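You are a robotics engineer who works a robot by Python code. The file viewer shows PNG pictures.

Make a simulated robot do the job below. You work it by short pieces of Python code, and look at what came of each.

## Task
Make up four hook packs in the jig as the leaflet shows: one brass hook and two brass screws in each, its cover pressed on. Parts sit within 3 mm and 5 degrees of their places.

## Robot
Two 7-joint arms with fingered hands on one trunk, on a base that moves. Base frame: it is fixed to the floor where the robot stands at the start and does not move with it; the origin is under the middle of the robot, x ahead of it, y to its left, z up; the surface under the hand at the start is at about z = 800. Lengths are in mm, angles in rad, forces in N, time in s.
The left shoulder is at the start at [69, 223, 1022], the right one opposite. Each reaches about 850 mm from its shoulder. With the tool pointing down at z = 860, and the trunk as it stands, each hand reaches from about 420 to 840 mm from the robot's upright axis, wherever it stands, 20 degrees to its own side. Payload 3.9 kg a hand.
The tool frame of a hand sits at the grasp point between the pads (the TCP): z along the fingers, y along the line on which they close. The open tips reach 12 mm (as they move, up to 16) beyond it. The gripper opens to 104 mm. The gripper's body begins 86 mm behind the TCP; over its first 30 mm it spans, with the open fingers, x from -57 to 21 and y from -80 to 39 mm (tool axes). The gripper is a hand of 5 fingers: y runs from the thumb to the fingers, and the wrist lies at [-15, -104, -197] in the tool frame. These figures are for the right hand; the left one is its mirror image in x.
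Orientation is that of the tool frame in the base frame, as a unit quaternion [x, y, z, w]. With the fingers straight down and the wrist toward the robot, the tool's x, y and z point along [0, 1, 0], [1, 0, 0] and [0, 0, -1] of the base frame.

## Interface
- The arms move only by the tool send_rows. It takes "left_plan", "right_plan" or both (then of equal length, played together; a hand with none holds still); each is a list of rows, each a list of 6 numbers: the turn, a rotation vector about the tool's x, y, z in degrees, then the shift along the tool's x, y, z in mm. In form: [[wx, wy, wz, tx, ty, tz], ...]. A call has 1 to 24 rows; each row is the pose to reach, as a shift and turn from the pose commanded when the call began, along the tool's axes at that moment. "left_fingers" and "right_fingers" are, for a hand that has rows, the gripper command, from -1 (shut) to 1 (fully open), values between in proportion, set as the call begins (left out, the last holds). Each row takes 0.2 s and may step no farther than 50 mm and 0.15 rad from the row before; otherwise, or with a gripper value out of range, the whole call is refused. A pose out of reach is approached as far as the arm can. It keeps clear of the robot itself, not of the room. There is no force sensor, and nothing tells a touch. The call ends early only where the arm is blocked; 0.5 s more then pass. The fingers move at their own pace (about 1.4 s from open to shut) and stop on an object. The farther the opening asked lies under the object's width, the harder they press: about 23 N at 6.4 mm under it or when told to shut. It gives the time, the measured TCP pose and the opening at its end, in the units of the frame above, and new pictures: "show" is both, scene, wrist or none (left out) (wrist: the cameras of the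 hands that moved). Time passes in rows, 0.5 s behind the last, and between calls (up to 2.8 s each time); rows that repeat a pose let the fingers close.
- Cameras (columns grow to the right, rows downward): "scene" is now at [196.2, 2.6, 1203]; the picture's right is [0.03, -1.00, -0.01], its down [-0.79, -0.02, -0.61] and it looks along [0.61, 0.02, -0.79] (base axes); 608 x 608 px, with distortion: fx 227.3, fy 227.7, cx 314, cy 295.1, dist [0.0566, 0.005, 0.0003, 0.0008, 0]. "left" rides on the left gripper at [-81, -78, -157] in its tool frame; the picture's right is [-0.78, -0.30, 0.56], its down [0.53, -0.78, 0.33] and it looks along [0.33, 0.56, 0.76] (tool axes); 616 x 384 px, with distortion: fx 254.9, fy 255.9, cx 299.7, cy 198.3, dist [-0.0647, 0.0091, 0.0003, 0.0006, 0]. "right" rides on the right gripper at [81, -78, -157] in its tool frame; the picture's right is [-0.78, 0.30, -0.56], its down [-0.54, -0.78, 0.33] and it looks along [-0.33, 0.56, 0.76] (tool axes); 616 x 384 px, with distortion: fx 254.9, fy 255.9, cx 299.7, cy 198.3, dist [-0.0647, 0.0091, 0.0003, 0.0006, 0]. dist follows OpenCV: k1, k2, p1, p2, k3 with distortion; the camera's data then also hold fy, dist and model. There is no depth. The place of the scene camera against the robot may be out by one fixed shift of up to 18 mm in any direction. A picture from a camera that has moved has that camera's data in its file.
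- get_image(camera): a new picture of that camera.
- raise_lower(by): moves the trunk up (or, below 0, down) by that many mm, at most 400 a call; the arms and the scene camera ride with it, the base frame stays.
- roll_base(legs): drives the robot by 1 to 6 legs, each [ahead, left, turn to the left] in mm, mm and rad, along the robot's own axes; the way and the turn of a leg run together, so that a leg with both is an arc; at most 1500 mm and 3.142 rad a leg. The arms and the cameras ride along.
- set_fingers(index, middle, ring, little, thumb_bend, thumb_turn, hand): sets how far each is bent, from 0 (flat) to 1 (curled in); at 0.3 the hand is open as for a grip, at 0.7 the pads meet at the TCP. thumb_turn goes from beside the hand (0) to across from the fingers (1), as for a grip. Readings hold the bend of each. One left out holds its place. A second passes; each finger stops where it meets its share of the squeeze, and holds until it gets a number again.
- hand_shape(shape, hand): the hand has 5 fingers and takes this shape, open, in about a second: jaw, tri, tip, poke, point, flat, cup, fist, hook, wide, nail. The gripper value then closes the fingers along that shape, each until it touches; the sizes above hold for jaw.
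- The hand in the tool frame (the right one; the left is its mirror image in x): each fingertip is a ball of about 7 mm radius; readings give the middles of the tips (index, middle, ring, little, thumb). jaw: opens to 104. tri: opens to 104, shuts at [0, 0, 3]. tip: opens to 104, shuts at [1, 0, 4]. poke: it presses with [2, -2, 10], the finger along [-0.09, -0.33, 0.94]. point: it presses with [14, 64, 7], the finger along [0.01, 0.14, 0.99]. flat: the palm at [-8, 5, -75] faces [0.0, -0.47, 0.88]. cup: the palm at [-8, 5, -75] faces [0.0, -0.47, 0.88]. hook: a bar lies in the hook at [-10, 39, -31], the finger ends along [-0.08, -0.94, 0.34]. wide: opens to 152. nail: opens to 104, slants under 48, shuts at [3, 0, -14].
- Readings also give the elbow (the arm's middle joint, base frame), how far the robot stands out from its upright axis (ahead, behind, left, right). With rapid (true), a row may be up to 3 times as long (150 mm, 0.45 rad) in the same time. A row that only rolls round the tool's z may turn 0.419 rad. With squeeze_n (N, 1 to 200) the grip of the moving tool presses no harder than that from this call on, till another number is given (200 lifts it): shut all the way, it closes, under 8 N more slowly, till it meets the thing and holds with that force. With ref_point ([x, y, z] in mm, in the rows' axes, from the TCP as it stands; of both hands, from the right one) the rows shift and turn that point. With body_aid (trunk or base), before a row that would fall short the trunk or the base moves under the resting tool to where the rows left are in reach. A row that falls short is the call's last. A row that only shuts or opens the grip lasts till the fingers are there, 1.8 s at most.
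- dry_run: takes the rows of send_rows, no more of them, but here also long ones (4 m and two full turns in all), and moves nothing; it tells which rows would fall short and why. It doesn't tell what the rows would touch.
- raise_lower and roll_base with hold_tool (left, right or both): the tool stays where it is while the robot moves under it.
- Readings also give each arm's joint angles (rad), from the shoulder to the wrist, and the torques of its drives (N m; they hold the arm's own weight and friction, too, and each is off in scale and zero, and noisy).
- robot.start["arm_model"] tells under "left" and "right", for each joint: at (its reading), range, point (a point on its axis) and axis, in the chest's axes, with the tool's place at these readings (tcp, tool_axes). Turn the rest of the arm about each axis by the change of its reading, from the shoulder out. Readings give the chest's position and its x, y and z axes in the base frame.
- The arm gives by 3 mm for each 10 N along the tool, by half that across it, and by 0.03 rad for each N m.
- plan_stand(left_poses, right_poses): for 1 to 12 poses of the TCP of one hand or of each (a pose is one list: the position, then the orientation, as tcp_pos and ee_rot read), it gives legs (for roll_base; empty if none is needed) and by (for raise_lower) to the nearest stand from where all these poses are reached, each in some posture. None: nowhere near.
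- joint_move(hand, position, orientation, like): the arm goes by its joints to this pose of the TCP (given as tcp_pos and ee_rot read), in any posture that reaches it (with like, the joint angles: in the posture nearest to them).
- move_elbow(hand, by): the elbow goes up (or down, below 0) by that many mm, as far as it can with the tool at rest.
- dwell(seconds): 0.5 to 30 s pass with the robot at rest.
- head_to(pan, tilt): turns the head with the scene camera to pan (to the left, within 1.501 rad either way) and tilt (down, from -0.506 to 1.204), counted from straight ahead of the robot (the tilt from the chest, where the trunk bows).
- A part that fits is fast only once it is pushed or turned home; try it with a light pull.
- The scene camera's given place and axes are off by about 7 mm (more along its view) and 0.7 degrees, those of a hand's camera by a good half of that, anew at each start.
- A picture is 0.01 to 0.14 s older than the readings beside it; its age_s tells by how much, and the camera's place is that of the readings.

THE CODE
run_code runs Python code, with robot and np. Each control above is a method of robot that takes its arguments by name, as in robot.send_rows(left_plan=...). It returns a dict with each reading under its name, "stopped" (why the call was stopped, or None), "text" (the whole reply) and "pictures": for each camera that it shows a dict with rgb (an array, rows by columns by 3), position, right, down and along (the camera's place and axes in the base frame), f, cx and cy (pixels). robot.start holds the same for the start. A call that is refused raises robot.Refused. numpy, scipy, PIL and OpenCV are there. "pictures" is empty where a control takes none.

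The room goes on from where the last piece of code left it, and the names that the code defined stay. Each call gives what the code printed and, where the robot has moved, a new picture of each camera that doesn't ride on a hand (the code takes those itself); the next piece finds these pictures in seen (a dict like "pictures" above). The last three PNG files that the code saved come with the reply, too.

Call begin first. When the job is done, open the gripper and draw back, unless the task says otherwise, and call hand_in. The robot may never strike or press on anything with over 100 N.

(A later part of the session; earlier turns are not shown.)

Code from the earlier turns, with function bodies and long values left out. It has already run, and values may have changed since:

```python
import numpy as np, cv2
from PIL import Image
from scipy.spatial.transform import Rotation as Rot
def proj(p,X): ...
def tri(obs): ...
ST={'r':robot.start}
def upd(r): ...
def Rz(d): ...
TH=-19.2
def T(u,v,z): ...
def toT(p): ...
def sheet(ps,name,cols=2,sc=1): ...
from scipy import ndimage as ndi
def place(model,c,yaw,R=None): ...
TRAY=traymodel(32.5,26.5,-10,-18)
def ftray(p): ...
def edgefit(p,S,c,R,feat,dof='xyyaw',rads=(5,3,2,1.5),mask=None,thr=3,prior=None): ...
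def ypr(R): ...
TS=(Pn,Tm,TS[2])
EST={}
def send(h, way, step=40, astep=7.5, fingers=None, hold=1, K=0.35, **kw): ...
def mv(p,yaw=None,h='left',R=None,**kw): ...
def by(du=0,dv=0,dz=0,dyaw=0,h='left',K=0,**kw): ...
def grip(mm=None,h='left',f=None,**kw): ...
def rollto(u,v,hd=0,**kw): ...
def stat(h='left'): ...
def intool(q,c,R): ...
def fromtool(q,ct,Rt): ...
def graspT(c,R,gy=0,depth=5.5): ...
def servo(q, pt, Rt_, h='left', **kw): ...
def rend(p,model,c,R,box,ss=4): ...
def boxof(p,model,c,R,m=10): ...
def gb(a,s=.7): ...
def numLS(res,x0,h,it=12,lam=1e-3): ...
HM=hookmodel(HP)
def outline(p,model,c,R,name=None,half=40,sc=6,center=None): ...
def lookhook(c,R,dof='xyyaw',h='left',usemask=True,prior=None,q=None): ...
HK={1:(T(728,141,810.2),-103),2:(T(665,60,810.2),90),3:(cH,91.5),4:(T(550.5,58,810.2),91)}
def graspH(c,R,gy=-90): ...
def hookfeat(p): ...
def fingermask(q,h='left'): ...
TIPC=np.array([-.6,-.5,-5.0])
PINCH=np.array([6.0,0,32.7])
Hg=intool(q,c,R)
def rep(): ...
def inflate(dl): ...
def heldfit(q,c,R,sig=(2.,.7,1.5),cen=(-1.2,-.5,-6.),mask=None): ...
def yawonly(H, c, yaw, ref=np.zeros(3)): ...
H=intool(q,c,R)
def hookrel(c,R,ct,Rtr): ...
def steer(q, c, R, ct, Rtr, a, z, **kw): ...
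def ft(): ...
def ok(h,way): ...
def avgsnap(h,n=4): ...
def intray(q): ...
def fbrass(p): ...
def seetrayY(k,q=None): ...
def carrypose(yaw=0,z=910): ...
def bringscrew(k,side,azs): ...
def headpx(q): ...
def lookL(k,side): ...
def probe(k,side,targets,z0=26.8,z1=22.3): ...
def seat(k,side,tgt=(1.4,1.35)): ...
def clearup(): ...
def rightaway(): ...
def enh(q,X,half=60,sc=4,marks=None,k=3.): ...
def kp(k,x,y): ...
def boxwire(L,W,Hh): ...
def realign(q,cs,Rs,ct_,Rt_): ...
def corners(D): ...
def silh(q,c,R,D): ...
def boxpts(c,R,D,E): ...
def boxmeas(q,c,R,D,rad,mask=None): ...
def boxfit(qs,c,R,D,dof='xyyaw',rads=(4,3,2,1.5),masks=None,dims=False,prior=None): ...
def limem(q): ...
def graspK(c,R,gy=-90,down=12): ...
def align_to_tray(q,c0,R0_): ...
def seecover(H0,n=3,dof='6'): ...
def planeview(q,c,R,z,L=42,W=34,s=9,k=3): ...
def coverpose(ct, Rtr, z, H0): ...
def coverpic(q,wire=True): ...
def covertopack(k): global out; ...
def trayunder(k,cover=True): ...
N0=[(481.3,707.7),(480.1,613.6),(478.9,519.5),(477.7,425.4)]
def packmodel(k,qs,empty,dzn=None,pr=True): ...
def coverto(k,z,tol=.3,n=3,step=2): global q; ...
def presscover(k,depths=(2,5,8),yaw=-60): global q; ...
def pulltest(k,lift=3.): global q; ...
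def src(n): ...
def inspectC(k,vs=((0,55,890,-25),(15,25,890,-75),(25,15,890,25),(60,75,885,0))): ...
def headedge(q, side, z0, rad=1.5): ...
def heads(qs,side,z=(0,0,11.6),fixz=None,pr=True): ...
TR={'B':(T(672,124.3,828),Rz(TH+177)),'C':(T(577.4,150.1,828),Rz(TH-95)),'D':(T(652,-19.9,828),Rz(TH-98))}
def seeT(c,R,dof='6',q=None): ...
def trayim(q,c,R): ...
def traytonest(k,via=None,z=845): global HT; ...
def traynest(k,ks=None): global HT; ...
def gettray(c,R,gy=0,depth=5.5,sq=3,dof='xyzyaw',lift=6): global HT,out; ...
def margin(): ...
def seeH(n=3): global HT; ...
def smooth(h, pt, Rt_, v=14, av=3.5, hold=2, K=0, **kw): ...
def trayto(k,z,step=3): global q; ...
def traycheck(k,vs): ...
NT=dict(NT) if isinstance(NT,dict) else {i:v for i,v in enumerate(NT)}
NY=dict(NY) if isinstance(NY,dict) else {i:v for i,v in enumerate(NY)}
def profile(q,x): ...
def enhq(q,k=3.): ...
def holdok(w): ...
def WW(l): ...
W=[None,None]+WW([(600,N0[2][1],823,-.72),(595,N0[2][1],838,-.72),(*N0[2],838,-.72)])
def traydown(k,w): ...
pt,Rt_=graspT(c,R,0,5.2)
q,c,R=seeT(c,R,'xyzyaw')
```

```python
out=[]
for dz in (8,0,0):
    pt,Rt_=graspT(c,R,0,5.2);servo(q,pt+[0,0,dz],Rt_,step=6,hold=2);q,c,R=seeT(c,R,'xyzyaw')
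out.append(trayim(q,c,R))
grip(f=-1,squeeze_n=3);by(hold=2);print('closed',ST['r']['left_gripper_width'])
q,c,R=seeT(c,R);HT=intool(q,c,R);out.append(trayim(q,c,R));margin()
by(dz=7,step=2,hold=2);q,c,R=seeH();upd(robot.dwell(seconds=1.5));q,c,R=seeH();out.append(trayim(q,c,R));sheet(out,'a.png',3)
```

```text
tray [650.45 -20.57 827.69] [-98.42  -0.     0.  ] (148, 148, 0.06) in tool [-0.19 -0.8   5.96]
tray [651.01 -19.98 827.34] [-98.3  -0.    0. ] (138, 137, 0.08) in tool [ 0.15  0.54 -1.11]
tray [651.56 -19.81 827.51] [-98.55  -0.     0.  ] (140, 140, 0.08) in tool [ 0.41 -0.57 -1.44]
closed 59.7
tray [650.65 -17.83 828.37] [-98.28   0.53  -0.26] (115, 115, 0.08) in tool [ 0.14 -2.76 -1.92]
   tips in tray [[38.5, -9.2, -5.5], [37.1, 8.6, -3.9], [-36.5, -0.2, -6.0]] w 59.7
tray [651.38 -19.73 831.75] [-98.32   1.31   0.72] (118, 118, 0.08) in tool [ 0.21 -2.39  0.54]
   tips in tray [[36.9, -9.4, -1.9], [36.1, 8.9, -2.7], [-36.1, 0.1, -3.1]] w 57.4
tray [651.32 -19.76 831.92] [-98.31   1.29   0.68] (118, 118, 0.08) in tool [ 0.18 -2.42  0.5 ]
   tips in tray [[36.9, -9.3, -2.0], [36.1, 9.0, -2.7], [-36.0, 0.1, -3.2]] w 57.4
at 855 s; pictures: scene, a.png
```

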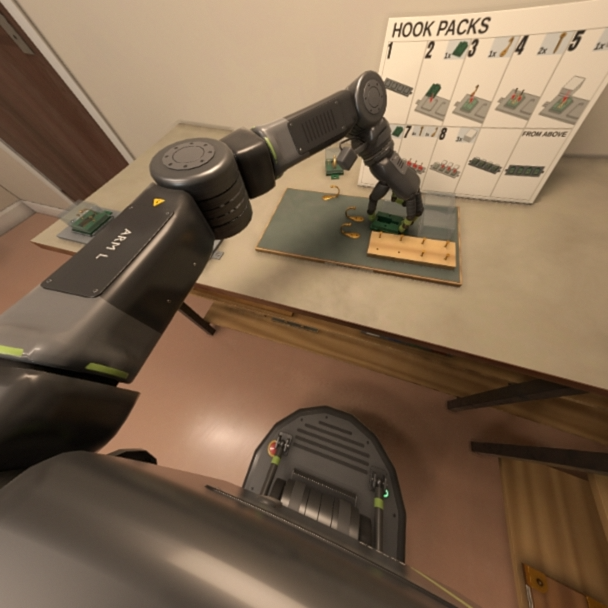

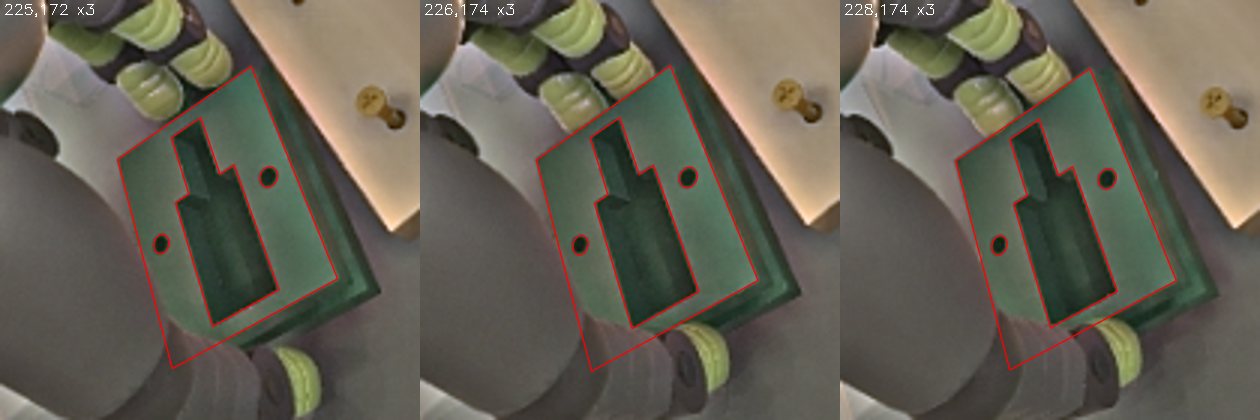

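```python
def WY(l): return [yawonly(HT,T(u,v,z),y) for u,v,z,y in l]
W=WY([(651.5,-19.7,863,-98.3),(545,15,862,-98.3),(545,100,837,-98.3),(590,330,835,-75),(595,345,823,-70),(595,N0[3][1],823,-.72),(590,N0[3][1],838,-.72),(*N0[3],838,-.72)])
assert ok('left',W)
smooth('left',*W[0],v=7,hold=1);q,c,R=seeH(2);holdok(55)
smooth('left',*W[1],v=14,hold=0);smooth('left',*W[2],v=14,hold=1);q,c,R=seeH(2);holdok(55)
smooth('left',*W[3],v=20,av=4,hold=0);smooth('left',*W[4],v=7,hold=0);smooth('left',*W[5],v=16,av=4.5,hold=1);q,c,R=seeH(2);holdok(55)
smooth('left',*W[6],v=6,hold=0);smooth('left',*W[7])
q=traynest(3,[3]);margin();Image.fromarray(q['im']).save('a.png')
```

```text
tray [650.92 -18.67 860.7 ] [-98.35   1.07   0.49] (116, 115, 0.09) in tool [ 0.55 -2.11  1.16]
   tips in tray [[36.6, -9.7, -1.3], [35.8, 8.6, -2.1], [-36.3, -0.3, -2.5]] w 57.4
   tips in tray [[36.6, -9.7, -1.3], [35.8, 8.6, -2.1], [-36.3, -0.3, -2.5]] w 57.4
tray [545.68  98.82 834.45] [-97.4    0.49   0.21] (93, 93, 0.06) in tool [ 0.57 -1.8   1.93]
   tips in tray [[35.4, -9.0, -1.1], [35.6, 8.0, -1.7], [-37.1, -0.7, -1.8]] w 57.4
   tips in tray [[35.4, -9.0, -1.1], [35.6, 8.0, -1.7], [-37.1, -0.7, -1.8]] w 57.4
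Traceback (most recent call last):
  File "code127", line 5, in <module>
    smooth('left',*W[1],v=14,hold=0);smooth('left',*W[2],v=14,hold=1);q,c,R=seeH(2);holdok(55)
                                                                                    ~~~~~~^^^^
  File "code121", line 2, in holdok
    t=margin();assert t[:,2].mean()<-1.7 and ST['r']['left_gripper_width']>w,'shallow'
                      ^^^^^^^^^^^^^^^^^^^^^^^^^^^^^^^^^^^^^^^^^^^^^^^^^^^^^^
AssertionError: shallow
at 862 s; pictures: scene
```

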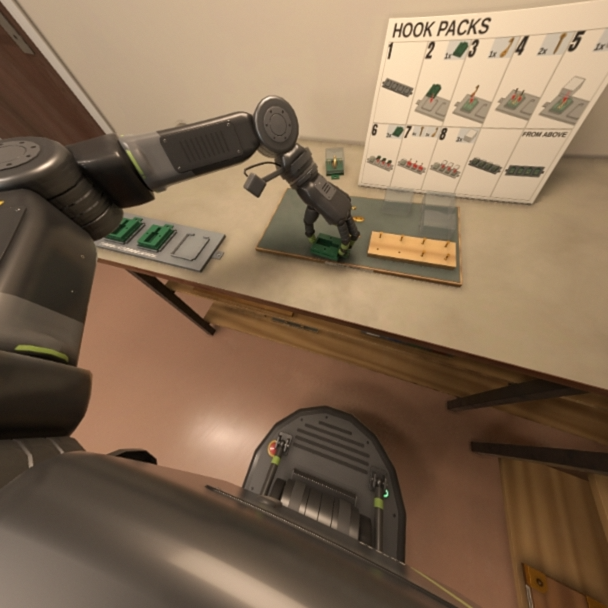

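```python
smooth('left',*yawonly(HT,T(565,175,833),-97.4),v=12,hold=0);smooth('left',*yawonly(HT,T(565,175,827.5),-97.4),v=3,hold=2);q,c,R=seeH(2)
grip(74);by(hold=1);by(dz=15,step=5);by(dz=30,step=15)
c=T(*toT(c)[:2],828);R=Rz(TH+ypr(R)[0])
q,c,R=gettray(c,R,90,depth=5.2,lift=8)
```

```text
tray [565.07 174.67 826.34] [-98.93   0.36  -0.37] (89, 89, 0.06) in tool [ 1.42 -1.74  1.95]
   tips in tray [[35.6, -8.9, -1.1], [35.3, 8.1, -1.6], [-37.8, -1.4, -1.6]] w 57.2
tray [566.17 175.23 828.86] [-98.55  -0.     0.  ] (164, 162, 0.08) in tool [-0.49  0.36 38.57]
tray [565.47 175.08 829.05] [-98.59  -0.     0.  ] (136, 136, 0.07) in tool [ 0.14 -0.41 14.19]
tray [565.42 175.48 828.19] [-98.51  -0.     0.  ] (129, 128, 0.05) in tool [-0.29 -1.25 -2.58]
tray [564.98 174.21 827.71] [-98.58  -0.     0.  ] (128, 127, 0.08) in tool [ 1.21 -0.2  -1.19]
closed 47.0 [[-8.9, 30.2, 4.4], [9.3, 29.5, 3.0], [-0.1, -32.4, 2.7]]
tray [565.13 174.38 827.51] [-98.77   0.35  -0.7 ] (116, 115, 0.07) in tool [ 0.82 -2.02 -0.97]
   tips in tray [[9.8, 32.3, -4.9], [-8.4, 31.6, -3.6], [0.9, -30.3, -4.0]] w 47.0
tray [564.43 174.92 834.5 ] [-98.61   0.5   -1.75] (114, 113, 0.07) in tool [ 0.84 -1.22 -0.01]
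   tips in tray [[9.9, 31.5, -3.4], [-8.2, 31.1, -2.7], [1.2, -30.9, -4.5]] w 47.0
at 880 s; pictures: scene, a.png
```

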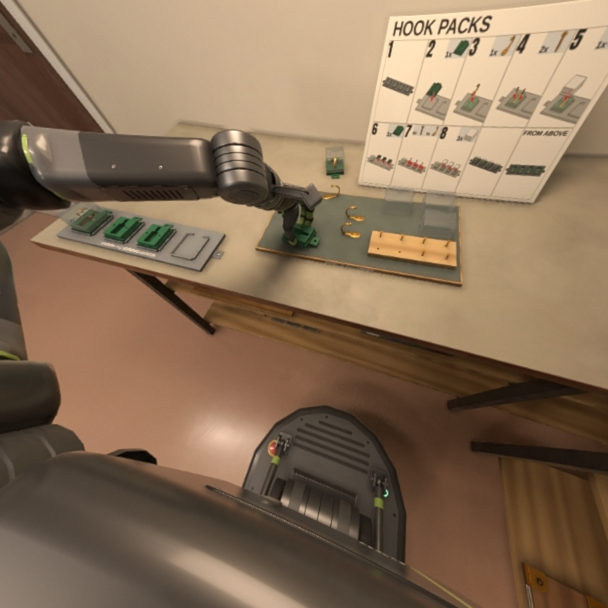

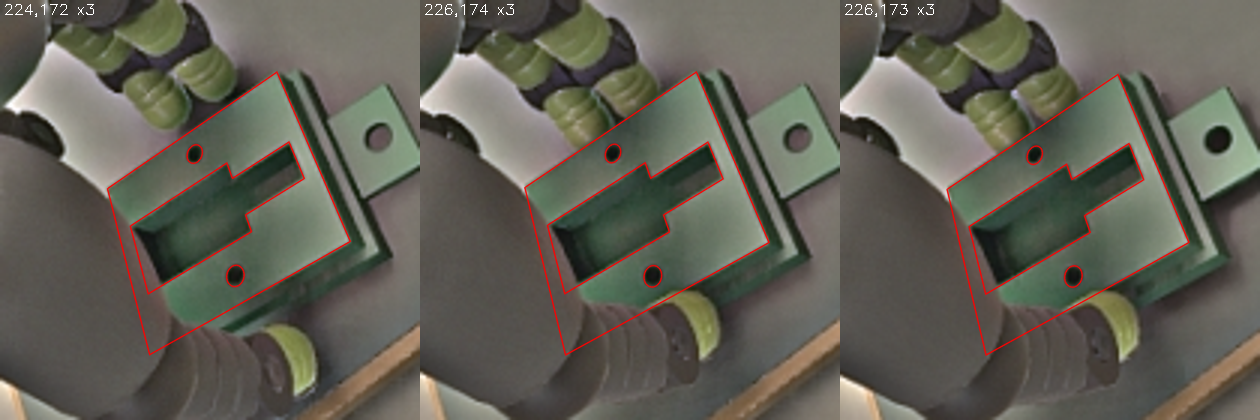

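```python
W=WY([(590,335,835,-75),(595,348,824,-70),(590,N0[3][1],824,-.72),(585,N0[3][1],839,-.72),(*N0[3],838,-.72)])
assert ok('left',W)
smooth('left',*W[0],v=18,av=4,hold=0);smooth('left',*W[1],v=7,hold=0);smooth('left',*W[2],v=16,av=4.5,hold=1);q,c,R=seeH(2);holdok(43)
smooth('left',*W[3],v=6,hold=0);smooth('left',*W[4])
q=traynest(3,[3]);margin();Image.fromarray(q['im']).save('a.png')
```

```text
tray [588.12 426.04 822.92] [-1.21  0.38 -1.38] (114, 110, 0.05) in tool [ 1.1  -1.09  1.02]
   tips in tray [[10.1, 30.8, -2.6], [-7.6, 29.6, -2.0], [1.9, -31.1, -2.5]] w 45.4
   tips in tray [[10.1, 30.8, -2.6], [-7.6, 29.6, -2.0], [1.9, -31.1, -2.5]] w 45.4
tray [476.22 426.55 836.09] [-1.2   0.62 -1.41] (112, 110, 0.06) in tool [ 1.12 -1.08  1.01]
nest [478.57 426.55 815.29] -0.71 (56, 54, 0.07) | tray-nest [-2.36  0.01 20.8 ] bottom [-2.56 -0.43  2.81] yaw -0.49 [ 29.6  28.5 -32.2]
   tips in tray [[10.2, 30.8, -2.6], [-7.5, 29.6, -2.0], [1.9, -31.1, -2.5]] w 45.4
at 894 s; pictures: scene, a.png
```

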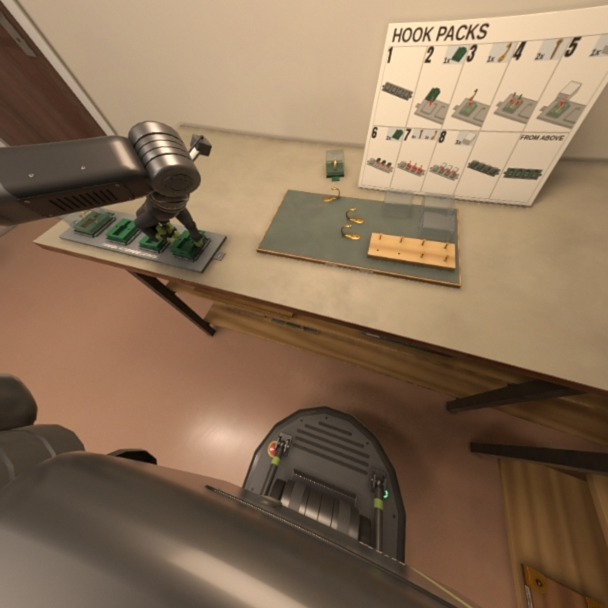

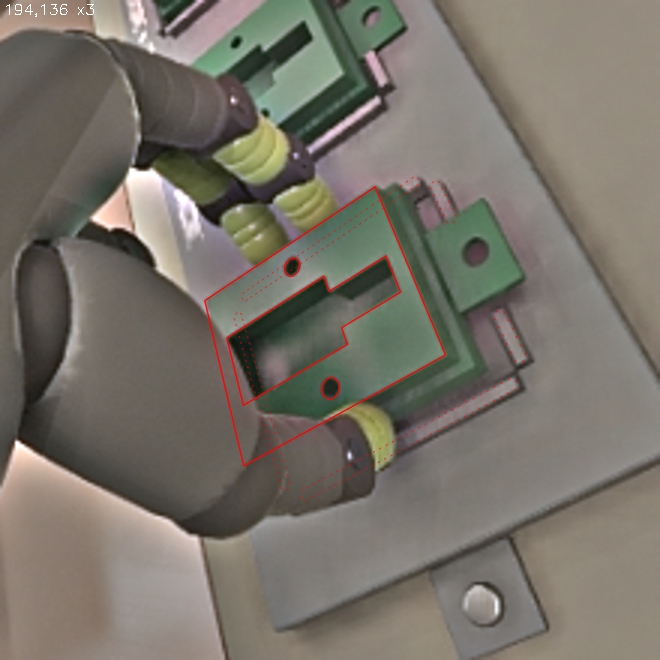

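```python
_tn=traynest
traynest=lambda k,ks=None:_tn(k,[2,3])
q=traynest(3)
traydown(3,58)
qs=traycheck(3,((0,-10,885,60),(10,10,885,10)))
```

```text
tray [476.2  426.57 836.06] [-1.21  0.6  -1.46] (113, 111, 0.06) in tool [ 1.13 -1.06  1.04]
nest [478.4  426.73 814.59] -0.66 (85, 84, 0.06) | tray-nest [-2.2  -0.16 21.46] bottom [-2.39 -0.61  3.47] yaw -0.55 [ 29.6  28.5 -32.2]
tray [479.74 427.27 835.08] [-0.48 -0.04 -0.06] (110, 107, 0.06) in tool [ 1.17 -0.98  1.15]
nest [478.82 426.87 814.77] -0.7 (73, 71, 0.07) | tray-nest [ 0.92  0.39 20.31] bottom [0.93 0.37 2.31] yaw 0.22 [ 29.6  28.5 -32.2]
   tips in tray [[10.2, 30.7, -2.4], [-7.5, 29.5, -1.9], [1.9, -31.2, -2.4]] w 45.4
tray [478.29 425.6  834.81] [-0.42 -0.02  0.05] (109, 108, 0.06) in tool [ 1.12 -1.04  1.04]
nest [478.47 426.05 815.85] -0.55 (81, 75, 0.1) | tray-nest [-0.18 -0.45 18.96] bottom [-0.17 -0.43  0.96] yaw 0.13 [ 29.6  28.5 -32.2]
   tips in tray [[10.2, 30.7, -2.5], [-7.5, 29.6, -2.0], [1.9, -31.1, -2.5]] w 45.4
tray [478.96 425.36 831.75] [-0.47 -0.16  0.19] (109, 107, 0.06) in tool [ 1.18 -0.97  1.19]
nest [479.41 426.03 815.44] -0.58 (79, 76, 0.08) | tray-nest [-0.45 -0.68 16.31] bottom [-0.4  -0.62 -1.69] yaw 0.11 [ 29.6  28.5 -32.2]
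   tips in tray [[10.2, 30.7, -2.4], [-7.5, 29.5, -1.9], [2.0, -31.2, -2.3]] w 45.4
tray [478.19 426.23 825.49] [-0.97  0.98 -0.21] (112, 111, 0.07) in tool [ 1.11 -1.04  0.94]
nest [478.11 426.42 814.89] -0.62 (53, 52, 0.06) | tray-nest [ 0.09 -0.2  10.6 ] bottom [-0.22 -0.26 -7.4 ] yaw -0.36 [ 29.6  28.5 -32.2]
   tips in tray [[10.2, 30.7, -2.3], [-7.5, 29.6, -2.1], [1.9, -31.1, -2.7]] w 45.4
tray [478.61 425.56 826.3 ] [-1.19  0.26 -0.28] (182, 170, 0.07) in tool [ 4.21  8.87 58.65]
   tray-nest [ 0.22 -0.34 10.67] yaw -0.37 (50, 49, 0.04)
tray [478.61 425.42 825.78] [-1.22  0.3  -0.48] (186, 184, 0.1) in tool [ -7.56 -10.2   58.47]
   tray-nest [ 0.15 -0.57 10.84] yaw -0.48 (83, 83, 0.07)
at 906 s; pictures: scene, b.png, a.png
```

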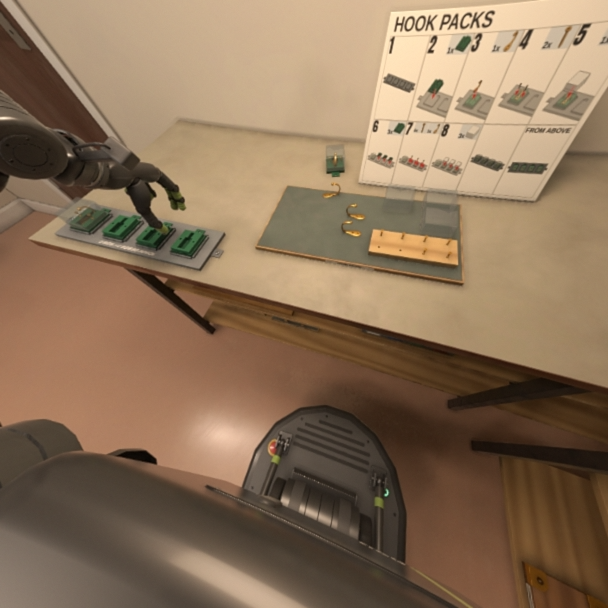

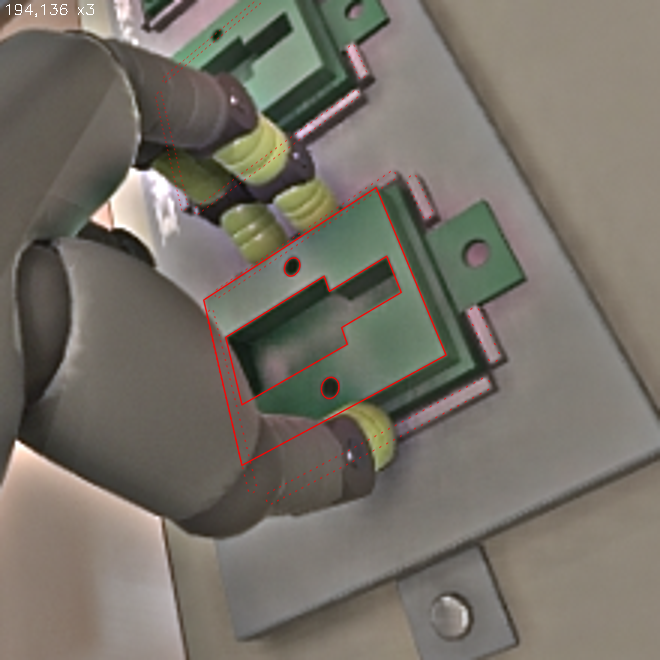

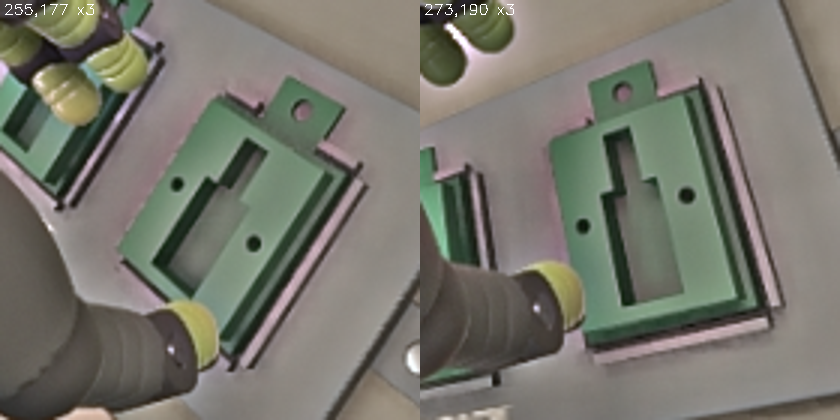

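```python
NT[3]=(477.9,425.0);NY[3]=-1.2
import linecache
cells={k:''.join(v[2]) for k,v in linecache.cache.items() if k.startswith('code') and len(v)>2}
ks=sorted(cells,key=lambda s:int(s[4:]) if s[4:].isdigit() else 0)
sel=[k for k in ks if ('squeeze_n=1)' in cells[k] or 'squeeze_n=1,' in cells[k] or 'steer(' in cells[k] or 'du=2.5' in cells[k]) and int(k[4:])<100]
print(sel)
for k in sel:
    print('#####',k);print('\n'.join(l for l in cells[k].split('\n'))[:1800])
```

```text
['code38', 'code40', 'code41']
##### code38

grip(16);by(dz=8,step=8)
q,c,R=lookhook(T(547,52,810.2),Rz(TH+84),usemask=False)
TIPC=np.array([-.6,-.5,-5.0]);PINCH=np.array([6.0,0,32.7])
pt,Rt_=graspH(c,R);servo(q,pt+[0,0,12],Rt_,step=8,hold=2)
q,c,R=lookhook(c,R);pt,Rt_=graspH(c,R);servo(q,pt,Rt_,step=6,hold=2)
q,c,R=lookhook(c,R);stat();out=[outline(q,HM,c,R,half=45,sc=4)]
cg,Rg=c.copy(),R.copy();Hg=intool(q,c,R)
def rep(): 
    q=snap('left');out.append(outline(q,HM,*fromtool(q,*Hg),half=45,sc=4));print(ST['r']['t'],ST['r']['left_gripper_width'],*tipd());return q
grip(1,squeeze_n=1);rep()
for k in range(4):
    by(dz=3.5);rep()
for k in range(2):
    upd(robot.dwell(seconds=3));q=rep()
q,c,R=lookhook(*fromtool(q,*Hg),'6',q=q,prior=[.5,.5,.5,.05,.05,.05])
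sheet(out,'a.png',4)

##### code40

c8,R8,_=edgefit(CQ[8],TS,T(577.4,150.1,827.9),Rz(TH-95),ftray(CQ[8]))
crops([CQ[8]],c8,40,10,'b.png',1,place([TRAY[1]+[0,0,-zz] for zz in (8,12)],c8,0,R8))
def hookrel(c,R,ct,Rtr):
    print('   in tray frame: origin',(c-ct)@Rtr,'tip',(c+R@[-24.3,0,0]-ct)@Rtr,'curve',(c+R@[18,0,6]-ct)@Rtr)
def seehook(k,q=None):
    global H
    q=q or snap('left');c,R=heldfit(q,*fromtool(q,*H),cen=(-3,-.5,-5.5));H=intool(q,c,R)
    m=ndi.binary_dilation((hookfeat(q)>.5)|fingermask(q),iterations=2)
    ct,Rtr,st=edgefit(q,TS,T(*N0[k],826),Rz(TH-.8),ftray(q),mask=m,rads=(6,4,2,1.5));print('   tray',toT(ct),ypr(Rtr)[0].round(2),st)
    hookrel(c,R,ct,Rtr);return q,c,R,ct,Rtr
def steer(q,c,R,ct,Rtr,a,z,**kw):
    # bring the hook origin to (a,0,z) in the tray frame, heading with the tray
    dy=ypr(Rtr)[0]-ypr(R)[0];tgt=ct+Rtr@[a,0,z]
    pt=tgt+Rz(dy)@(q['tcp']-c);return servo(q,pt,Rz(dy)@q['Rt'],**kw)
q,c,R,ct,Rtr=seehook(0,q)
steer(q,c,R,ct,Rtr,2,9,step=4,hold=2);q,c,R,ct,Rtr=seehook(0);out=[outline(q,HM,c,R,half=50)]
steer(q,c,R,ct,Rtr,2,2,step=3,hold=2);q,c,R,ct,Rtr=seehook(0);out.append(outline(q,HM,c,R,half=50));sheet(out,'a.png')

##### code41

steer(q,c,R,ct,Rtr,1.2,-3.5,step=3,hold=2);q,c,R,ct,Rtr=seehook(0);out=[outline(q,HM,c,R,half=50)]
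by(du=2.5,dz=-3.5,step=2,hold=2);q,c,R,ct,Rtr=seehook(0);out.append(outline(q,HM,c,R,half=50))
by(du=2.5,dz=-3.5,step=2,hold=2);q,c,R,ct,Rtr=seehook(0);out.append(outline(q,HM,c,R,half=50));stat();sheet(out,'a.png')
at 906 s; pictures: none, as the robot has not moved
```

```python
def hookapproach(c,R,gy=-90):
    global out,Hg
    grip(16,squeeze_n=5)
    pt,Rt_=graspH(c,R,gy);assert ok('left',[(pt+[0,0,55],Rt_),(pt,Rt_)])
    send('left',[(pt+[0,0,55],Rt_)]);send('left',[(pt+[0,0,28],Rt_)],step=12,hold=2)
    q,c,R=lookhook(c,R);q,c,R=lookhook(c,R);pt,Rt_=graspH(c,R,gy);servo(q,pt+[0,0,12],Rt_,step=8,hold=2)
    q,c,R=lookhook(c,R);pt,Rt_=graspH(c,R,gy);servo(q,pt,Rt_,step=6,hold=2)
    q,c,R=lookhook(c,R);e=(c+R@PINCH-q['tcp'])@q['Rt']-TIPC
    if np.abs(e).max()>.8: pt,Rt_=graspH(c,R,gy);servo(q,pt,Rt_,step=6,hold=2);q,c,R=lookhook(c,R)
    stat();out=[outline(q,HM,c,R,half=45,sc=4)];Hg=intool(q,c,R);return q,c,R
def hooklift(cen=(-1.2,-.5,-6.)):
    global H
    grip(1,squeeze_n=1);rep()
    for k in range(4): by(dz=3.5)
    upd(robot.dwell(seconds=1));q=rep()
    q,c,R=lookhook(*fromtool(q,*Hg),'6',q=q,prior=[.5,.5,.5,.05,.05,.05])
    c,R=heldfit(q,c,R,cen=cen);H=intool(q,c,R);out.append(outline(q,HM,c,R,half=45,sc=4));sheet(out,'a.png',2);return q,c,R
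carrypose(0,915);rollto(20,90);upd(robot.hand_shape(shape='tip',hand='left'))
q,c,R=hookapproach(HK[3][0],Rz(TH+HK[3][1]));Image.fromarray(out[0]).save('a.png');print(ft())
```

```text
base [17.36 87.58 -0.22]
hook [607.3   58.86 810.2 ] [92.52 -0.    0.  ] 22.5 pinch pt in tool [-0.53 -2.36 22.03]
hook [607.29  58.86 810.2 ] [92.58 -0.    0.  ] 24.0 pinch pt in tool [-0.54 -2.38 22.03]
hook [607.03  58.28 810.2 ] [92.02 -0.    0.  ] 20.4 pinch pt in tool [0.71 0.7  7.03]
hook [607.76  59.94 810.2 ] [91.66 -0.    0.  ] 35.0 pinch pt in tool [-1.17 -0.47 -4.04]
hook [607.26  57.47 810.2 ] [91.98 -0.    0.  ] 42.7 pinch pt in tool [-1.88 -1.64 -5.93]
cmd [607.7  66.2 837.8] err [ 1.34  0.5  -0.4 ] [ 0.27 -0.08 -0.08] w 14.4 tips [[0.2, 13.6, 4.2], [9.7, -3.0, -47.3], [0.2, -16.3, 2.6]]
[[  0.2  13.6   4.2]
 [  9.7  -3.  -47.3]
 [ 24.7  -7.  -56.3]
 [ 35.9  -8.2 -62.6]
 [  0.2 -16.3   2.6]]
at 921 s; pictures: scene, a.png
```

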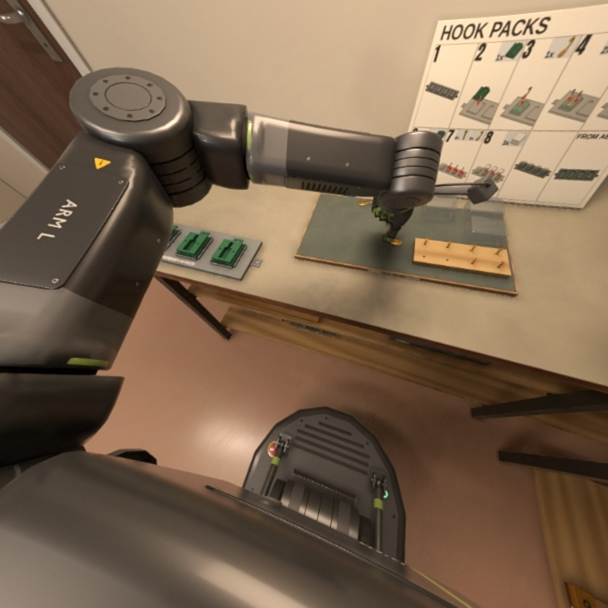

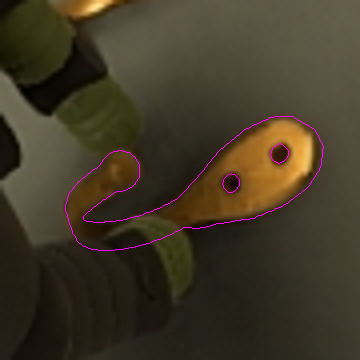

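```python
q,c,R=hooklift()
```

```text
921.9 0.0 [-2.8 12.4  0.5] [-1.4  -1.7   3.05]
925.5 0.0 [-3.2 12.2  0.5] [-0.9  -0.7   3.45]
hook [606.13  57.29 827.44] [86.49 -7.39 -1.78] 30.3 pinch pt in tool [-5.7  -2.49 -8.54]
held [607.71  58.57 823.7 ] [85.71 -5.15 -1.85] 15.6 dil 0.69 pinch in tool [-3.19 -0.77 -4.68]
at 926 s; pictures: scene, a.png
```

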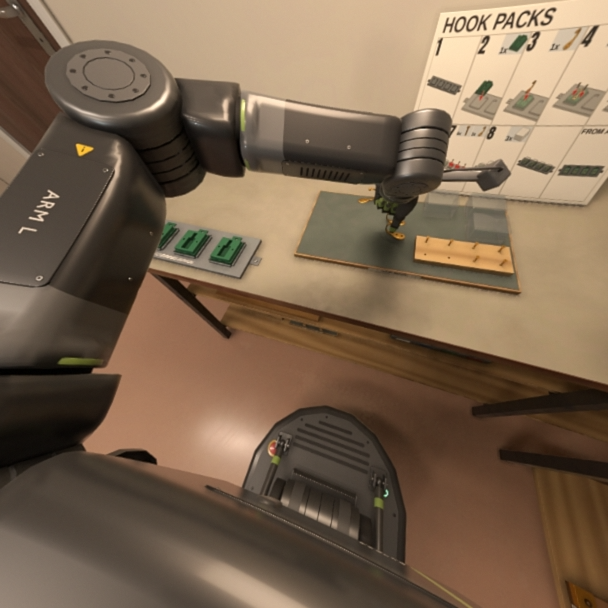

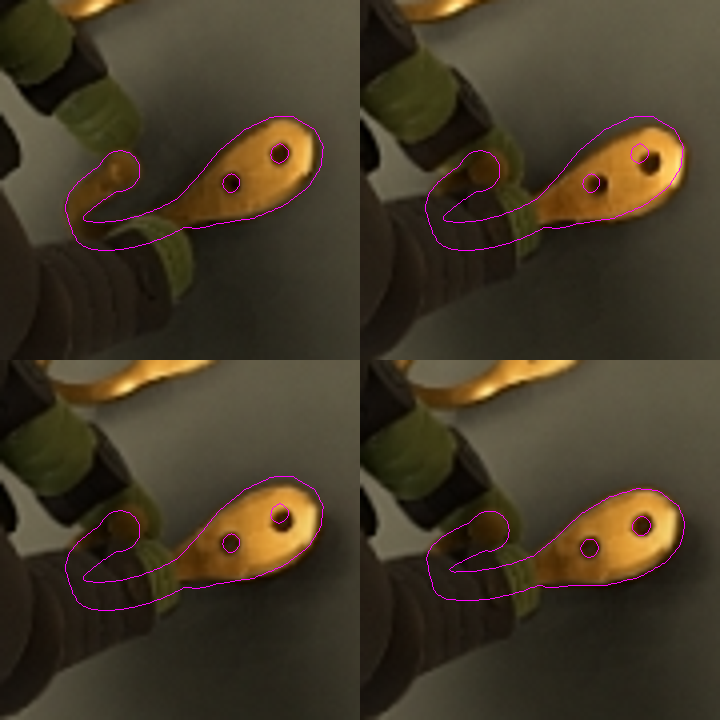

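```python
def seehook(k,q=None,cen=(-3,-.5,-5.5)):
    global H
    q=q or avgsnap('left',2);c,R=heldfit(q,*fromtool(q,*H),cen=cen);H=intool(q,c,R)
    m=ndi.binary_dilation((hookfeat(q)>.5)|fingermask(q),iterations=2)
    ct,Rtr,st=edgefit(q,TS,T(*NT[k],826),Rz(TH+NY[k]),ftray(q),mask=m,rads=(6,4,2,1.5),dof='xy');ct,Rtr,st=edgefit(q,TS,ct,Rtr,ftray(q),mask=m,rads=(2,1.5),dof='xyyaw');print('   tray',toT(ct),ypr(Rtr)[0].round(2),st)
    hookrel(c,R,ct,Rtr);return q,c,R,ct,Rtr
def hookcarry(k,cen=(-3,-.5,-5.5),up=36):
    global H,out
    p0,R0_=EST['left'];smooth('left',p0+[0,0,up],R0_,v=10,hold=0)
    pt,Rt_=yawonly(H,T(*NT[k],856),NY[k]);assert ok('left',[(pt,Rt_),(pt-[0,0,45],Rt_)])
    smooth('left',pt,Rt_,v=24,av=4.5,hold=1);smooth('left',pt-[0,0,11],Rt_,v=6,hold=3)
    S=seehook(k,cen=cen);out=[outline(S[0],HM,S[1],S[2],half=50,sc=4)]
    steer(*S,2,9,step=4,hold=2);S=seehook(k,cen=cen);out.append(outline(S[0],HM,S[1],S[2],half=50,sc=4))
    steer(*S,2,2.5,step=3,hold=2);S=seehook(k,cen=cen);out.append(outline(S[0],HM,S[1],S[2],half=50,sc=4));sheet(out,'a.png',3);return S
S=hookcarry(1)
```

```text
held [484.43 612.81 845.71] [-0.15 -9.87 -1.16] 17.8 dil -0.34 pinch in tool [-3.6  -0.52 -4.87]
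   tray [480.34 615.04 826.  ] -0.71 (121, 102, 0.08)
   in tray frame: origin [ 4.12 -2.18 19.71] tip [-19.82  -2.41  15.54] curve [20.82 -1.9  28.7 ]
held [481.16 615.31 835.08] [-0.91 -9.39 -1.11] 11.7 dil -0.29 pinch in tool [-3.5  -0.51 -4.86]
   tray [479.8  615.67 826.  ] -0.77 (125, 107, 0.09)
   in tray frame: origin [ 1.37 -0.34  9.08] tip [-22.61  -0.28   5.12] curve [18.15 -0.26 17.94]
held [480.83 615.36 829.2 ] [-1.79 -8.9  -1.69] 11.3 dil -0.1 pinch in tool [-3.25 -0.58 -4.79]
   tray [480.   615.04 826.  ] -0.84 (133, 124, 0.1)
   in tray frame: origin [0.83 0.33 3.2 ] tip [-23.18   0.72  -0.56] curve [17.68  0.23 11.91]
at 940 s; pictures: scene, a.png
```

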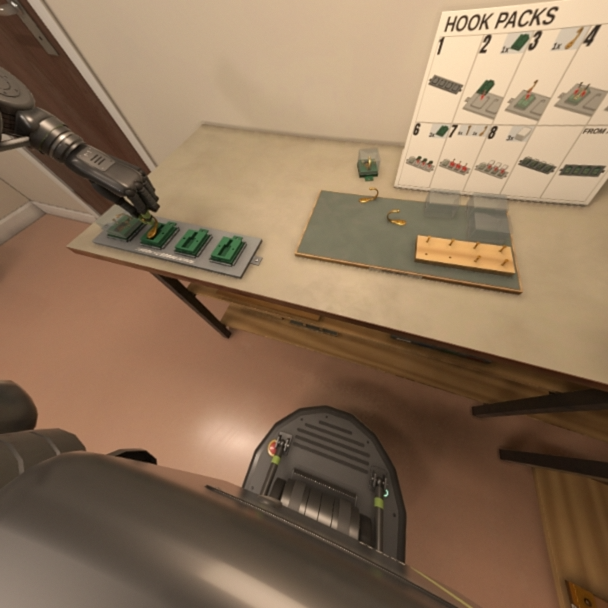

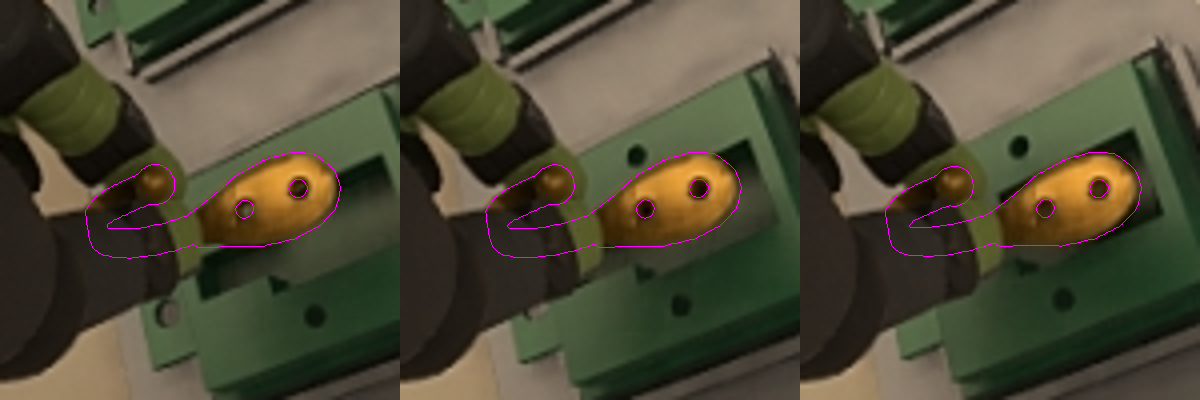

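```python
def hookdown(k,S,cen=(-3,-.5,-5.5)):
    global out
    steer(*S,1.0,-3.5,step=3,hold=2);S=seehook(k,cen=cen);out=[outline(S[0],HM,S[1],S[2],half=50,sc=4)]
    for i in range(2):
        e=(S[1]-S[3])@S[4];by(du=2.5,dv=-.6*e[1],dz=-3.5,step=2,hold=2);S=seehook(k,cen=cen);out.append(outline(S[0],HM,S[1],S[2],half=50,sc=4))
    sheet(out,'b.png',3);e=(S[1]-S[3])@S[4]
    assert e[2]<-7.8 and abs(e[1])<2 and abs(e[0])<3,e
    grip(18);by(dz=30,step=8)
def hookcheck(k,vs=((0,50,890,-25),(10,30,890,-70),(10,-20,890,20))):
    qs=[]
    for du,dv,z,y in vs:
        mv((NT[k][0]+du,NT[k][1]+dv,z),y,hold=2);q=seetrayY(k);qs.append(q)
    # joint fit of the hook in the tray frame
    D=[]
    for q in qs:
        p=intray(q);box=boxof(p,HM,np.array([0,0,-10.]),np.eye(3),8);D.append((p,box,hookfeat(q)[box[1]:box[3],box[0]:box[2]],~q['hm'][box[1]:box[3],box[0]:box[2]]))
    ap=lambda z:(np.array([0,0,-10.])+z[:3],Rot.from_rotvec(z[3:6],degrees=True).as_matrix());z=np.r_[np.zeros(6),.3]
    for sg in (1.5,.7):
        z,r0,A=numLS(lambda z:np.concatenate([gb((rend(p,inflate(z[6]),*ap(z),box)-F)*W,sg).ravel() for p,box,F,W in D]),z,np.array([.3,.3,.3,1,1,1,.15]))
    print('tray',np.mean([toT(q['ct']) for q in qs],0),np.mean([ypr(q['Rtr'])[0] for q in qs]).round(2),'hook off',z[:3],'turn',z[3:6])
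    sheet([outline(q,HM,q['ct']+[0,0,-10],q['Rtr'],half=50,sc=4) for q in qs],'a.png',3);return qs
hookdown(1,S);qs=hookcheck(1)
```

```text
held [482.03 615.53 822.07] [ 0.5  -9.86 -1.35] 15.2 dil -0.17 pinch in tool [-3.31 -0.6  -4.84]
   tray [480.14 615.77 826.  ] -0.7 (122, 116, 0.07)
   in tray frame: origin [ 1.89 -0.22 -3.93] tip [-22.05  -0.72  -8.09] curve [18.59  0.27  5.06]
held [484.   614.08 819.66] [  3.23 -18.06  -0.97] 27.9 dil -0.29 pinch in tool [-8.54  0.06 -5.24]
   tray [480.48 614.61 826.  ] -0.76 (121, 120, 0.05)
   in tray frame: origin [ 3.52 -0.49 -6.34] tip [-19.53  -2.09 -13.88] curve [18.73  0.67  4.94]
held [484.52 615.83 817.37] [  3.25 -17.64  -0.93] 47.2 dil -0.28 pinch in tool [-10.77   1.29  -8.55]
   tray [480.47 617.32 826.  ] -0.94 (112, 106, 0.12)
   in tray frame: origin [ 4.08 -1.42 -8.63] tip [-19.02  -3.11 -16.  ] curve [19.37 -0.2   2.54]
Traceback (most recent call last):
  File "code136", line 22, in <module>
    hookdown(1,S);qs=hookcheck(1)
    ~~~~~~~~^^^^^
  File "code136", line 7, in hookdown
    assert e[2]<-7.8 and abs(e[1])<2 and abs(e[0])<3,e
           ^^^^^^^^^^^^^^^^^^^^^^^^^^^^^^^^^^^^^^^^^
AssertionError: [ 4.08 -1.42 -8.63]
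at 943 s; pictures: scene, b.png
```

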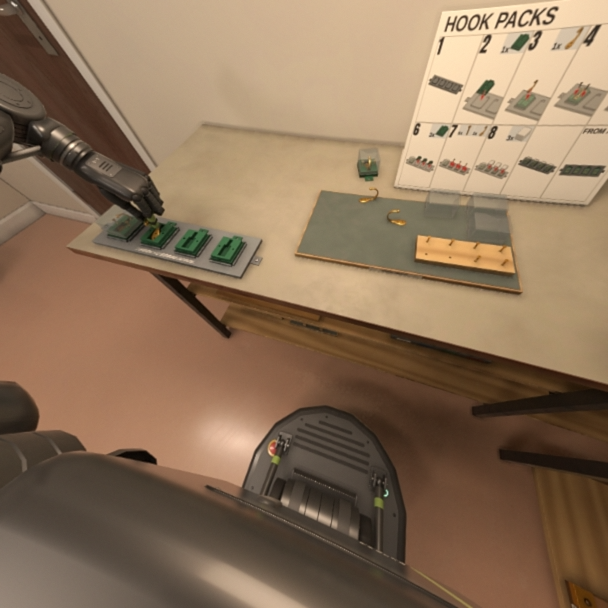

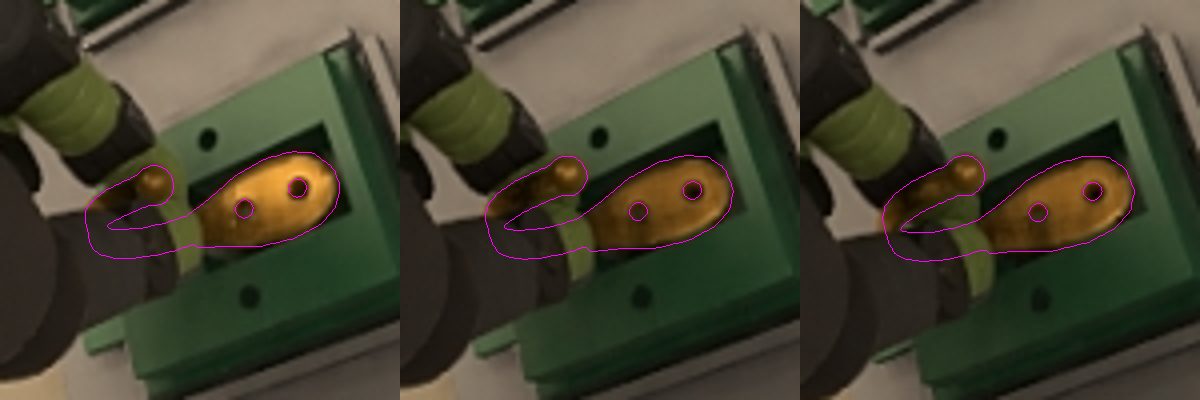

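```python
grip(18);by(dz=30,step=8);qs=hookcheck(1)
```

```text
tray [480.32 614.82 826.47] -0.8 hook off [-1.   -0.62  0.68] turn [-1.14 -3.12 -2.96]
at 956 s; pictures: scene, a.png
```

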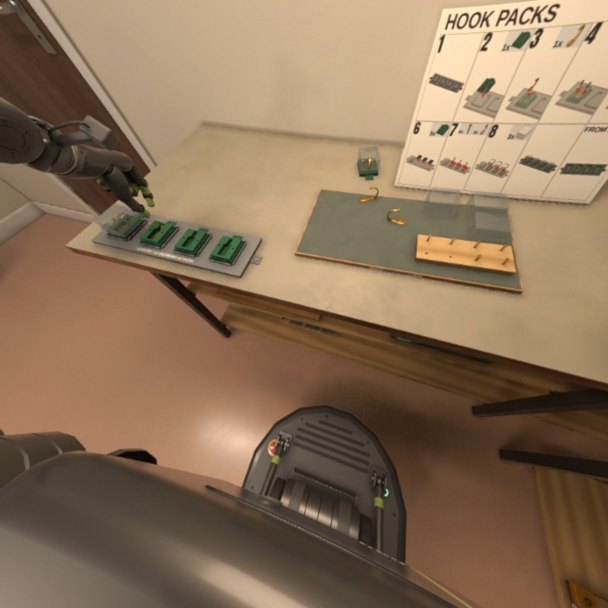

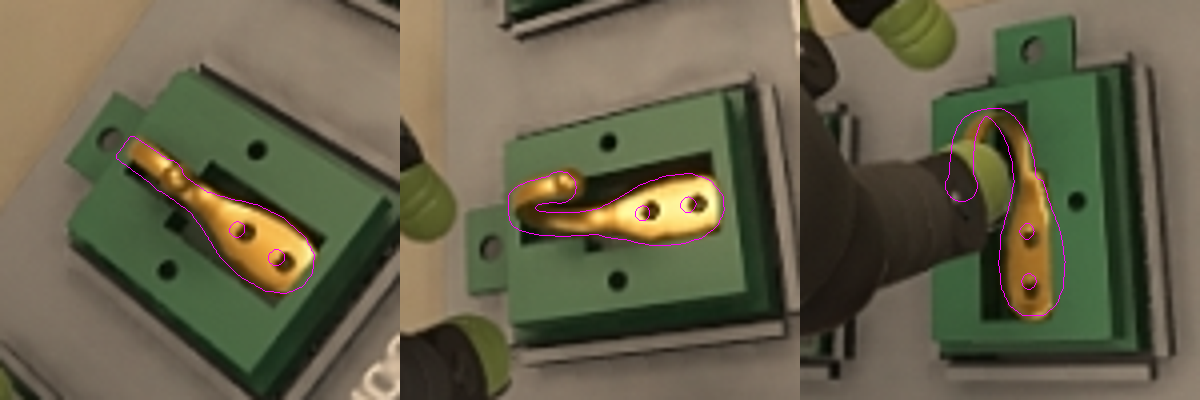

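```python
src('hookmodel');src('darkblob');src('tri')
print([np.round(a.mean(0),2) for a in HM[2]],np.round(np.concatenate(HM[0]+HM[1]).min(0),1),np.round(np.concatenate(HM[0]+HM[1]).max(0),1))
ims=[]
for q in qs:
    ims.append(enh(q,q['ct']+[0,0,0],45,5,[a@q['Rtr'].T+q['ct']+[0,0,-10] for a in HM[2]],1.0))
sheet(ims,'a.png',3)
```

```text
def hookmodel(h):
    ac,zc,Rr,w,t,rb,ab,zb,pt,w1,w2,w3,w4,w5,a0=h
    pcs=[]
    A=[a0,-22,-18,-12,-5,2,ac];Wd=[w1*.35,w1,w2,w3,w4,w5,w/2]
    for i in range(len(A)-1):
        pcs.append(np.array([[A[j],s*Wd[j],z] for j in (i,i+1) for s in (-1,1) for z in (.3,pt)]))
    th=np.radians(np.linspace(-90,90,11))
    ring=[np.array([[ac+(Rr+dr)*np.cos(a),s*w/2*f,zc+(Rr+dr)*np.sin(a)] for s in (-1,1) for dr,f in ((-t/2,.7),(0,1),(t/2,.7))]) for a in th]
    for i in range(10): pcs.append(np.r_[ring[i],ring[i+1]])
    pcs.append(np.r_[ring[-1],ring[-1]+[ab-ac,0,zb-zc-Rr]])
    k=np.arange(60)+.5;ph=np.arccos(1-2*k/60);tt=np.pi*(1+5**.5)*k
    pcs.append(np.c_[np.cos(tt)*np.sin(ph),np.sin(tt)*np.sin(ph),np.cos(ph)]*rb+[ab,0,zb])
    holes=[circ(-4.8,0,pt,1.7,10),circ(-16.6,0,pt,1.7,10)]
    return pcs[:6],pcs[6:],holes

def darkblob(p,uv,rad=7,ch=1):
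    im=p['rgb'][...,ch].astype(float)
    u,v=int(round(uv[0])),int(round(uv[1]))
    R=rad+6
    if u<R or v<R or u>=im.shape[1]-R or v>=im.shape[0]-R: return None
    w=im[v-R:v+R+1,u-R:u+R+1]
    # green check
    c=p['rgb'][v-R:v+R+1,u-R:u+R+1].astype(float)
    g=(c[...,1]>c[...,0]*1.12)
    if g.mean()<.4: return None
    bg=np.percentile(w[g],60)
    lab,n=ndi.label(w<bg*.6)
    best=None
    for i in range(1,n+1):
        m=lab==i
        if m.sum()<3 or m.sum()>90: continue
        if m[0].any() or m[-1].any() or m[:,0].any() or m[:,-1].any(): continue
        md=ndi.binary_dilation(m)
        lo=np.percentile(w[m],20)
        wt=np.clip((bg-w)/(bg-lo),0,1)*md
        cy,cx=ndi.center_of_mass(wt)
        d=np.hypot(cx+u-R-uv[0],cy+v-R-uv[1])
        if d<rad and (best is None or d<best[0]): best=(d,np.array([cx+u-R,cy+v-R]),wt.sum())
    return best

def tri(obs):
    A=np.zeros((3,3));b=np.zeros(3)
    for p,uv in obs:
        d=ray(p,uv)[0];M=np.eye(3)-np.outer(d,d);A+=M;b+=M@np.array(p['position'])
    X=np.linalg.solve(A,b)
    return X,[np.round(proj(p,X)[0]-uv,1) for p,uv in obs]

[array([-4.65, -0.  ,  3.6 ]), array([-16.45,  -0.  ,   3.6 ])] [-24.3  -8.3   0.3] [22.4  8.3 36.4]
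at 956 s; pictures: a.png
```

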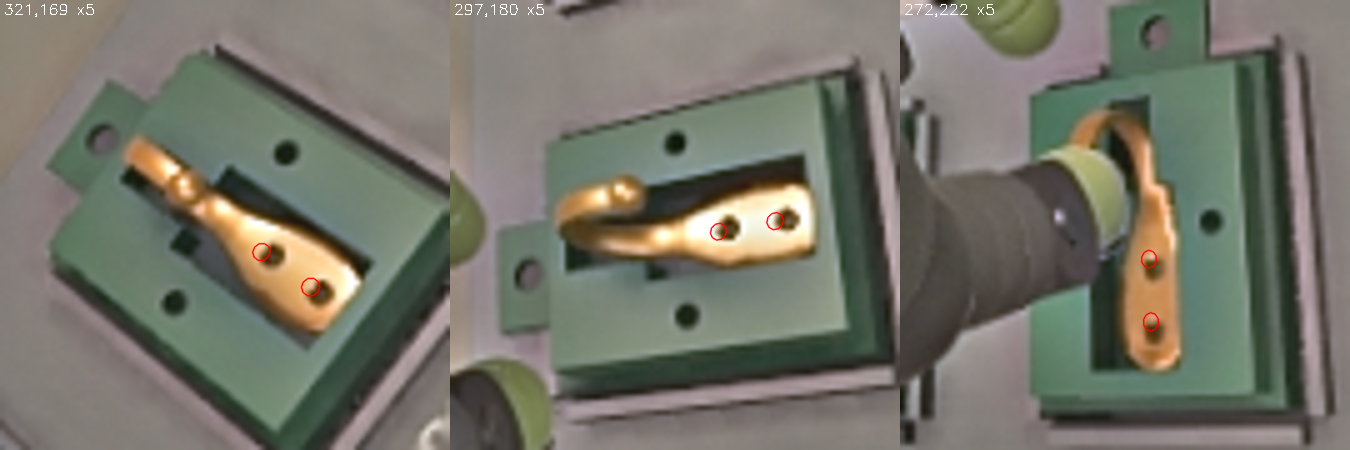

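```python
def plateholes(qs,a0=0,pr=True):
    P_=[]
    for a in (-4.8,-16.6):
        X=np.array([a+a0,0,-7.2])
        for it in range(3):
            ob=[]
            for q in qs:
                p=intray(q);uv=proj(p,X)[0];f=q.get('f32',q['rgb'].astype(np.float32))[...,0]
                for _ in range(4):
                    u0,v0=int(round(uv[0])),int(round(uv[1]));w=f[v0-5:v0+6,u0-5:u0+6];yy,xx=np.mgrid[v0-5:v0+6,u0-5:u0+6];rr=np.hypot(xx-uv[0],yy-uv[1])
                    bg=np.median(w[(rr>3.6)&(rr<5)]);wt=np.clip(.8*bg-w,0,None)*(rr<3.8)
                    if wt.sum()<1: break
                    uv=np.array([(wt*xx).sum(),(wt*yy).sum()])/wt.sum()
                if wt.sum()>1 and not q['hm'][v0,u0]: ob.append((p,uv))
            X,e=tri(ob)
        P_.append(X)
        if pr: print('hole',a,X,e)
    d=P_[0]-P_[1];m=(P_[0]+P_[1])/2;yaw=np.degrees(np.arctan2(d[1],d[0]));o=m+10.7*d/np.linalg.norm(d)
    print('hook origin a %.2f b %.2f (centred: a 0.95)'%(o[0],o[1]),'yaw %.1f'%yaw,'pitch %.1f'%np.degrees(np.arcsin(d[2]/np.linalg.norm(d))),'z %.1f'%m[2]);return o,yaw
plateholes(qs,-1.5)
mv((NT[0][0],NT[0][1]-20,895),-25);qs0=inspectC(0,((0,30,895,-25),(15,-10,895,-75),(25,15,895,25)));plateholes(qs0,0)
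for sd,z0 in ((1,(-1.4,-1.1,11.6)),(-1,(.3,-1,11.6))): heads(qs0,sd,z0)
```

```text
hole -4.8 [-6.73 -0.47 -7.27] [array([-0.1,  0. ]), array([-0., -0.]), array([0., 0.])]
hole -16.6 [-18.67  -0.08  -7.3 ] [array([0., 0.]), array([-0.1, -0. ]), array([0., 0.])]
hook origin a -2.00 b -0.62 (centred: a 0.95) yaw -1.8 pitch 0.2 z -7.3
[480.66 707.8  826.85] -0.89 (454, 441, 0.09)
[481.56 707.33 826.46] -0.65 (406, 384, 0.09)
[482.94 706.32 827.27] -0.67 (451, 445, 0.07)
hole -4.8 [-4.52  0.37 -8.22] [array([-0. , -0.1]), array([0.1, 0. ]), array([0., 0.])]
hole -16.6 [-16.38   1.5   -8.07] [array([-0. ,  0.1]), array([-0. , -0.1]), array([ 0., -0.])]
hook origin a 0.20 b -0.08 (centred: a 0.95) yaw -5.4 pitch -0.7 z -8.1
side 1 head [-1.46 -1.04 11.58] r 3.49 off 1.79 n 72 med 0.08
side -1 head [ 0.31 -0.97 11.76] r 3.46 off 1.02 n 72 med 0.06
at 965 s; pictures: scene
```

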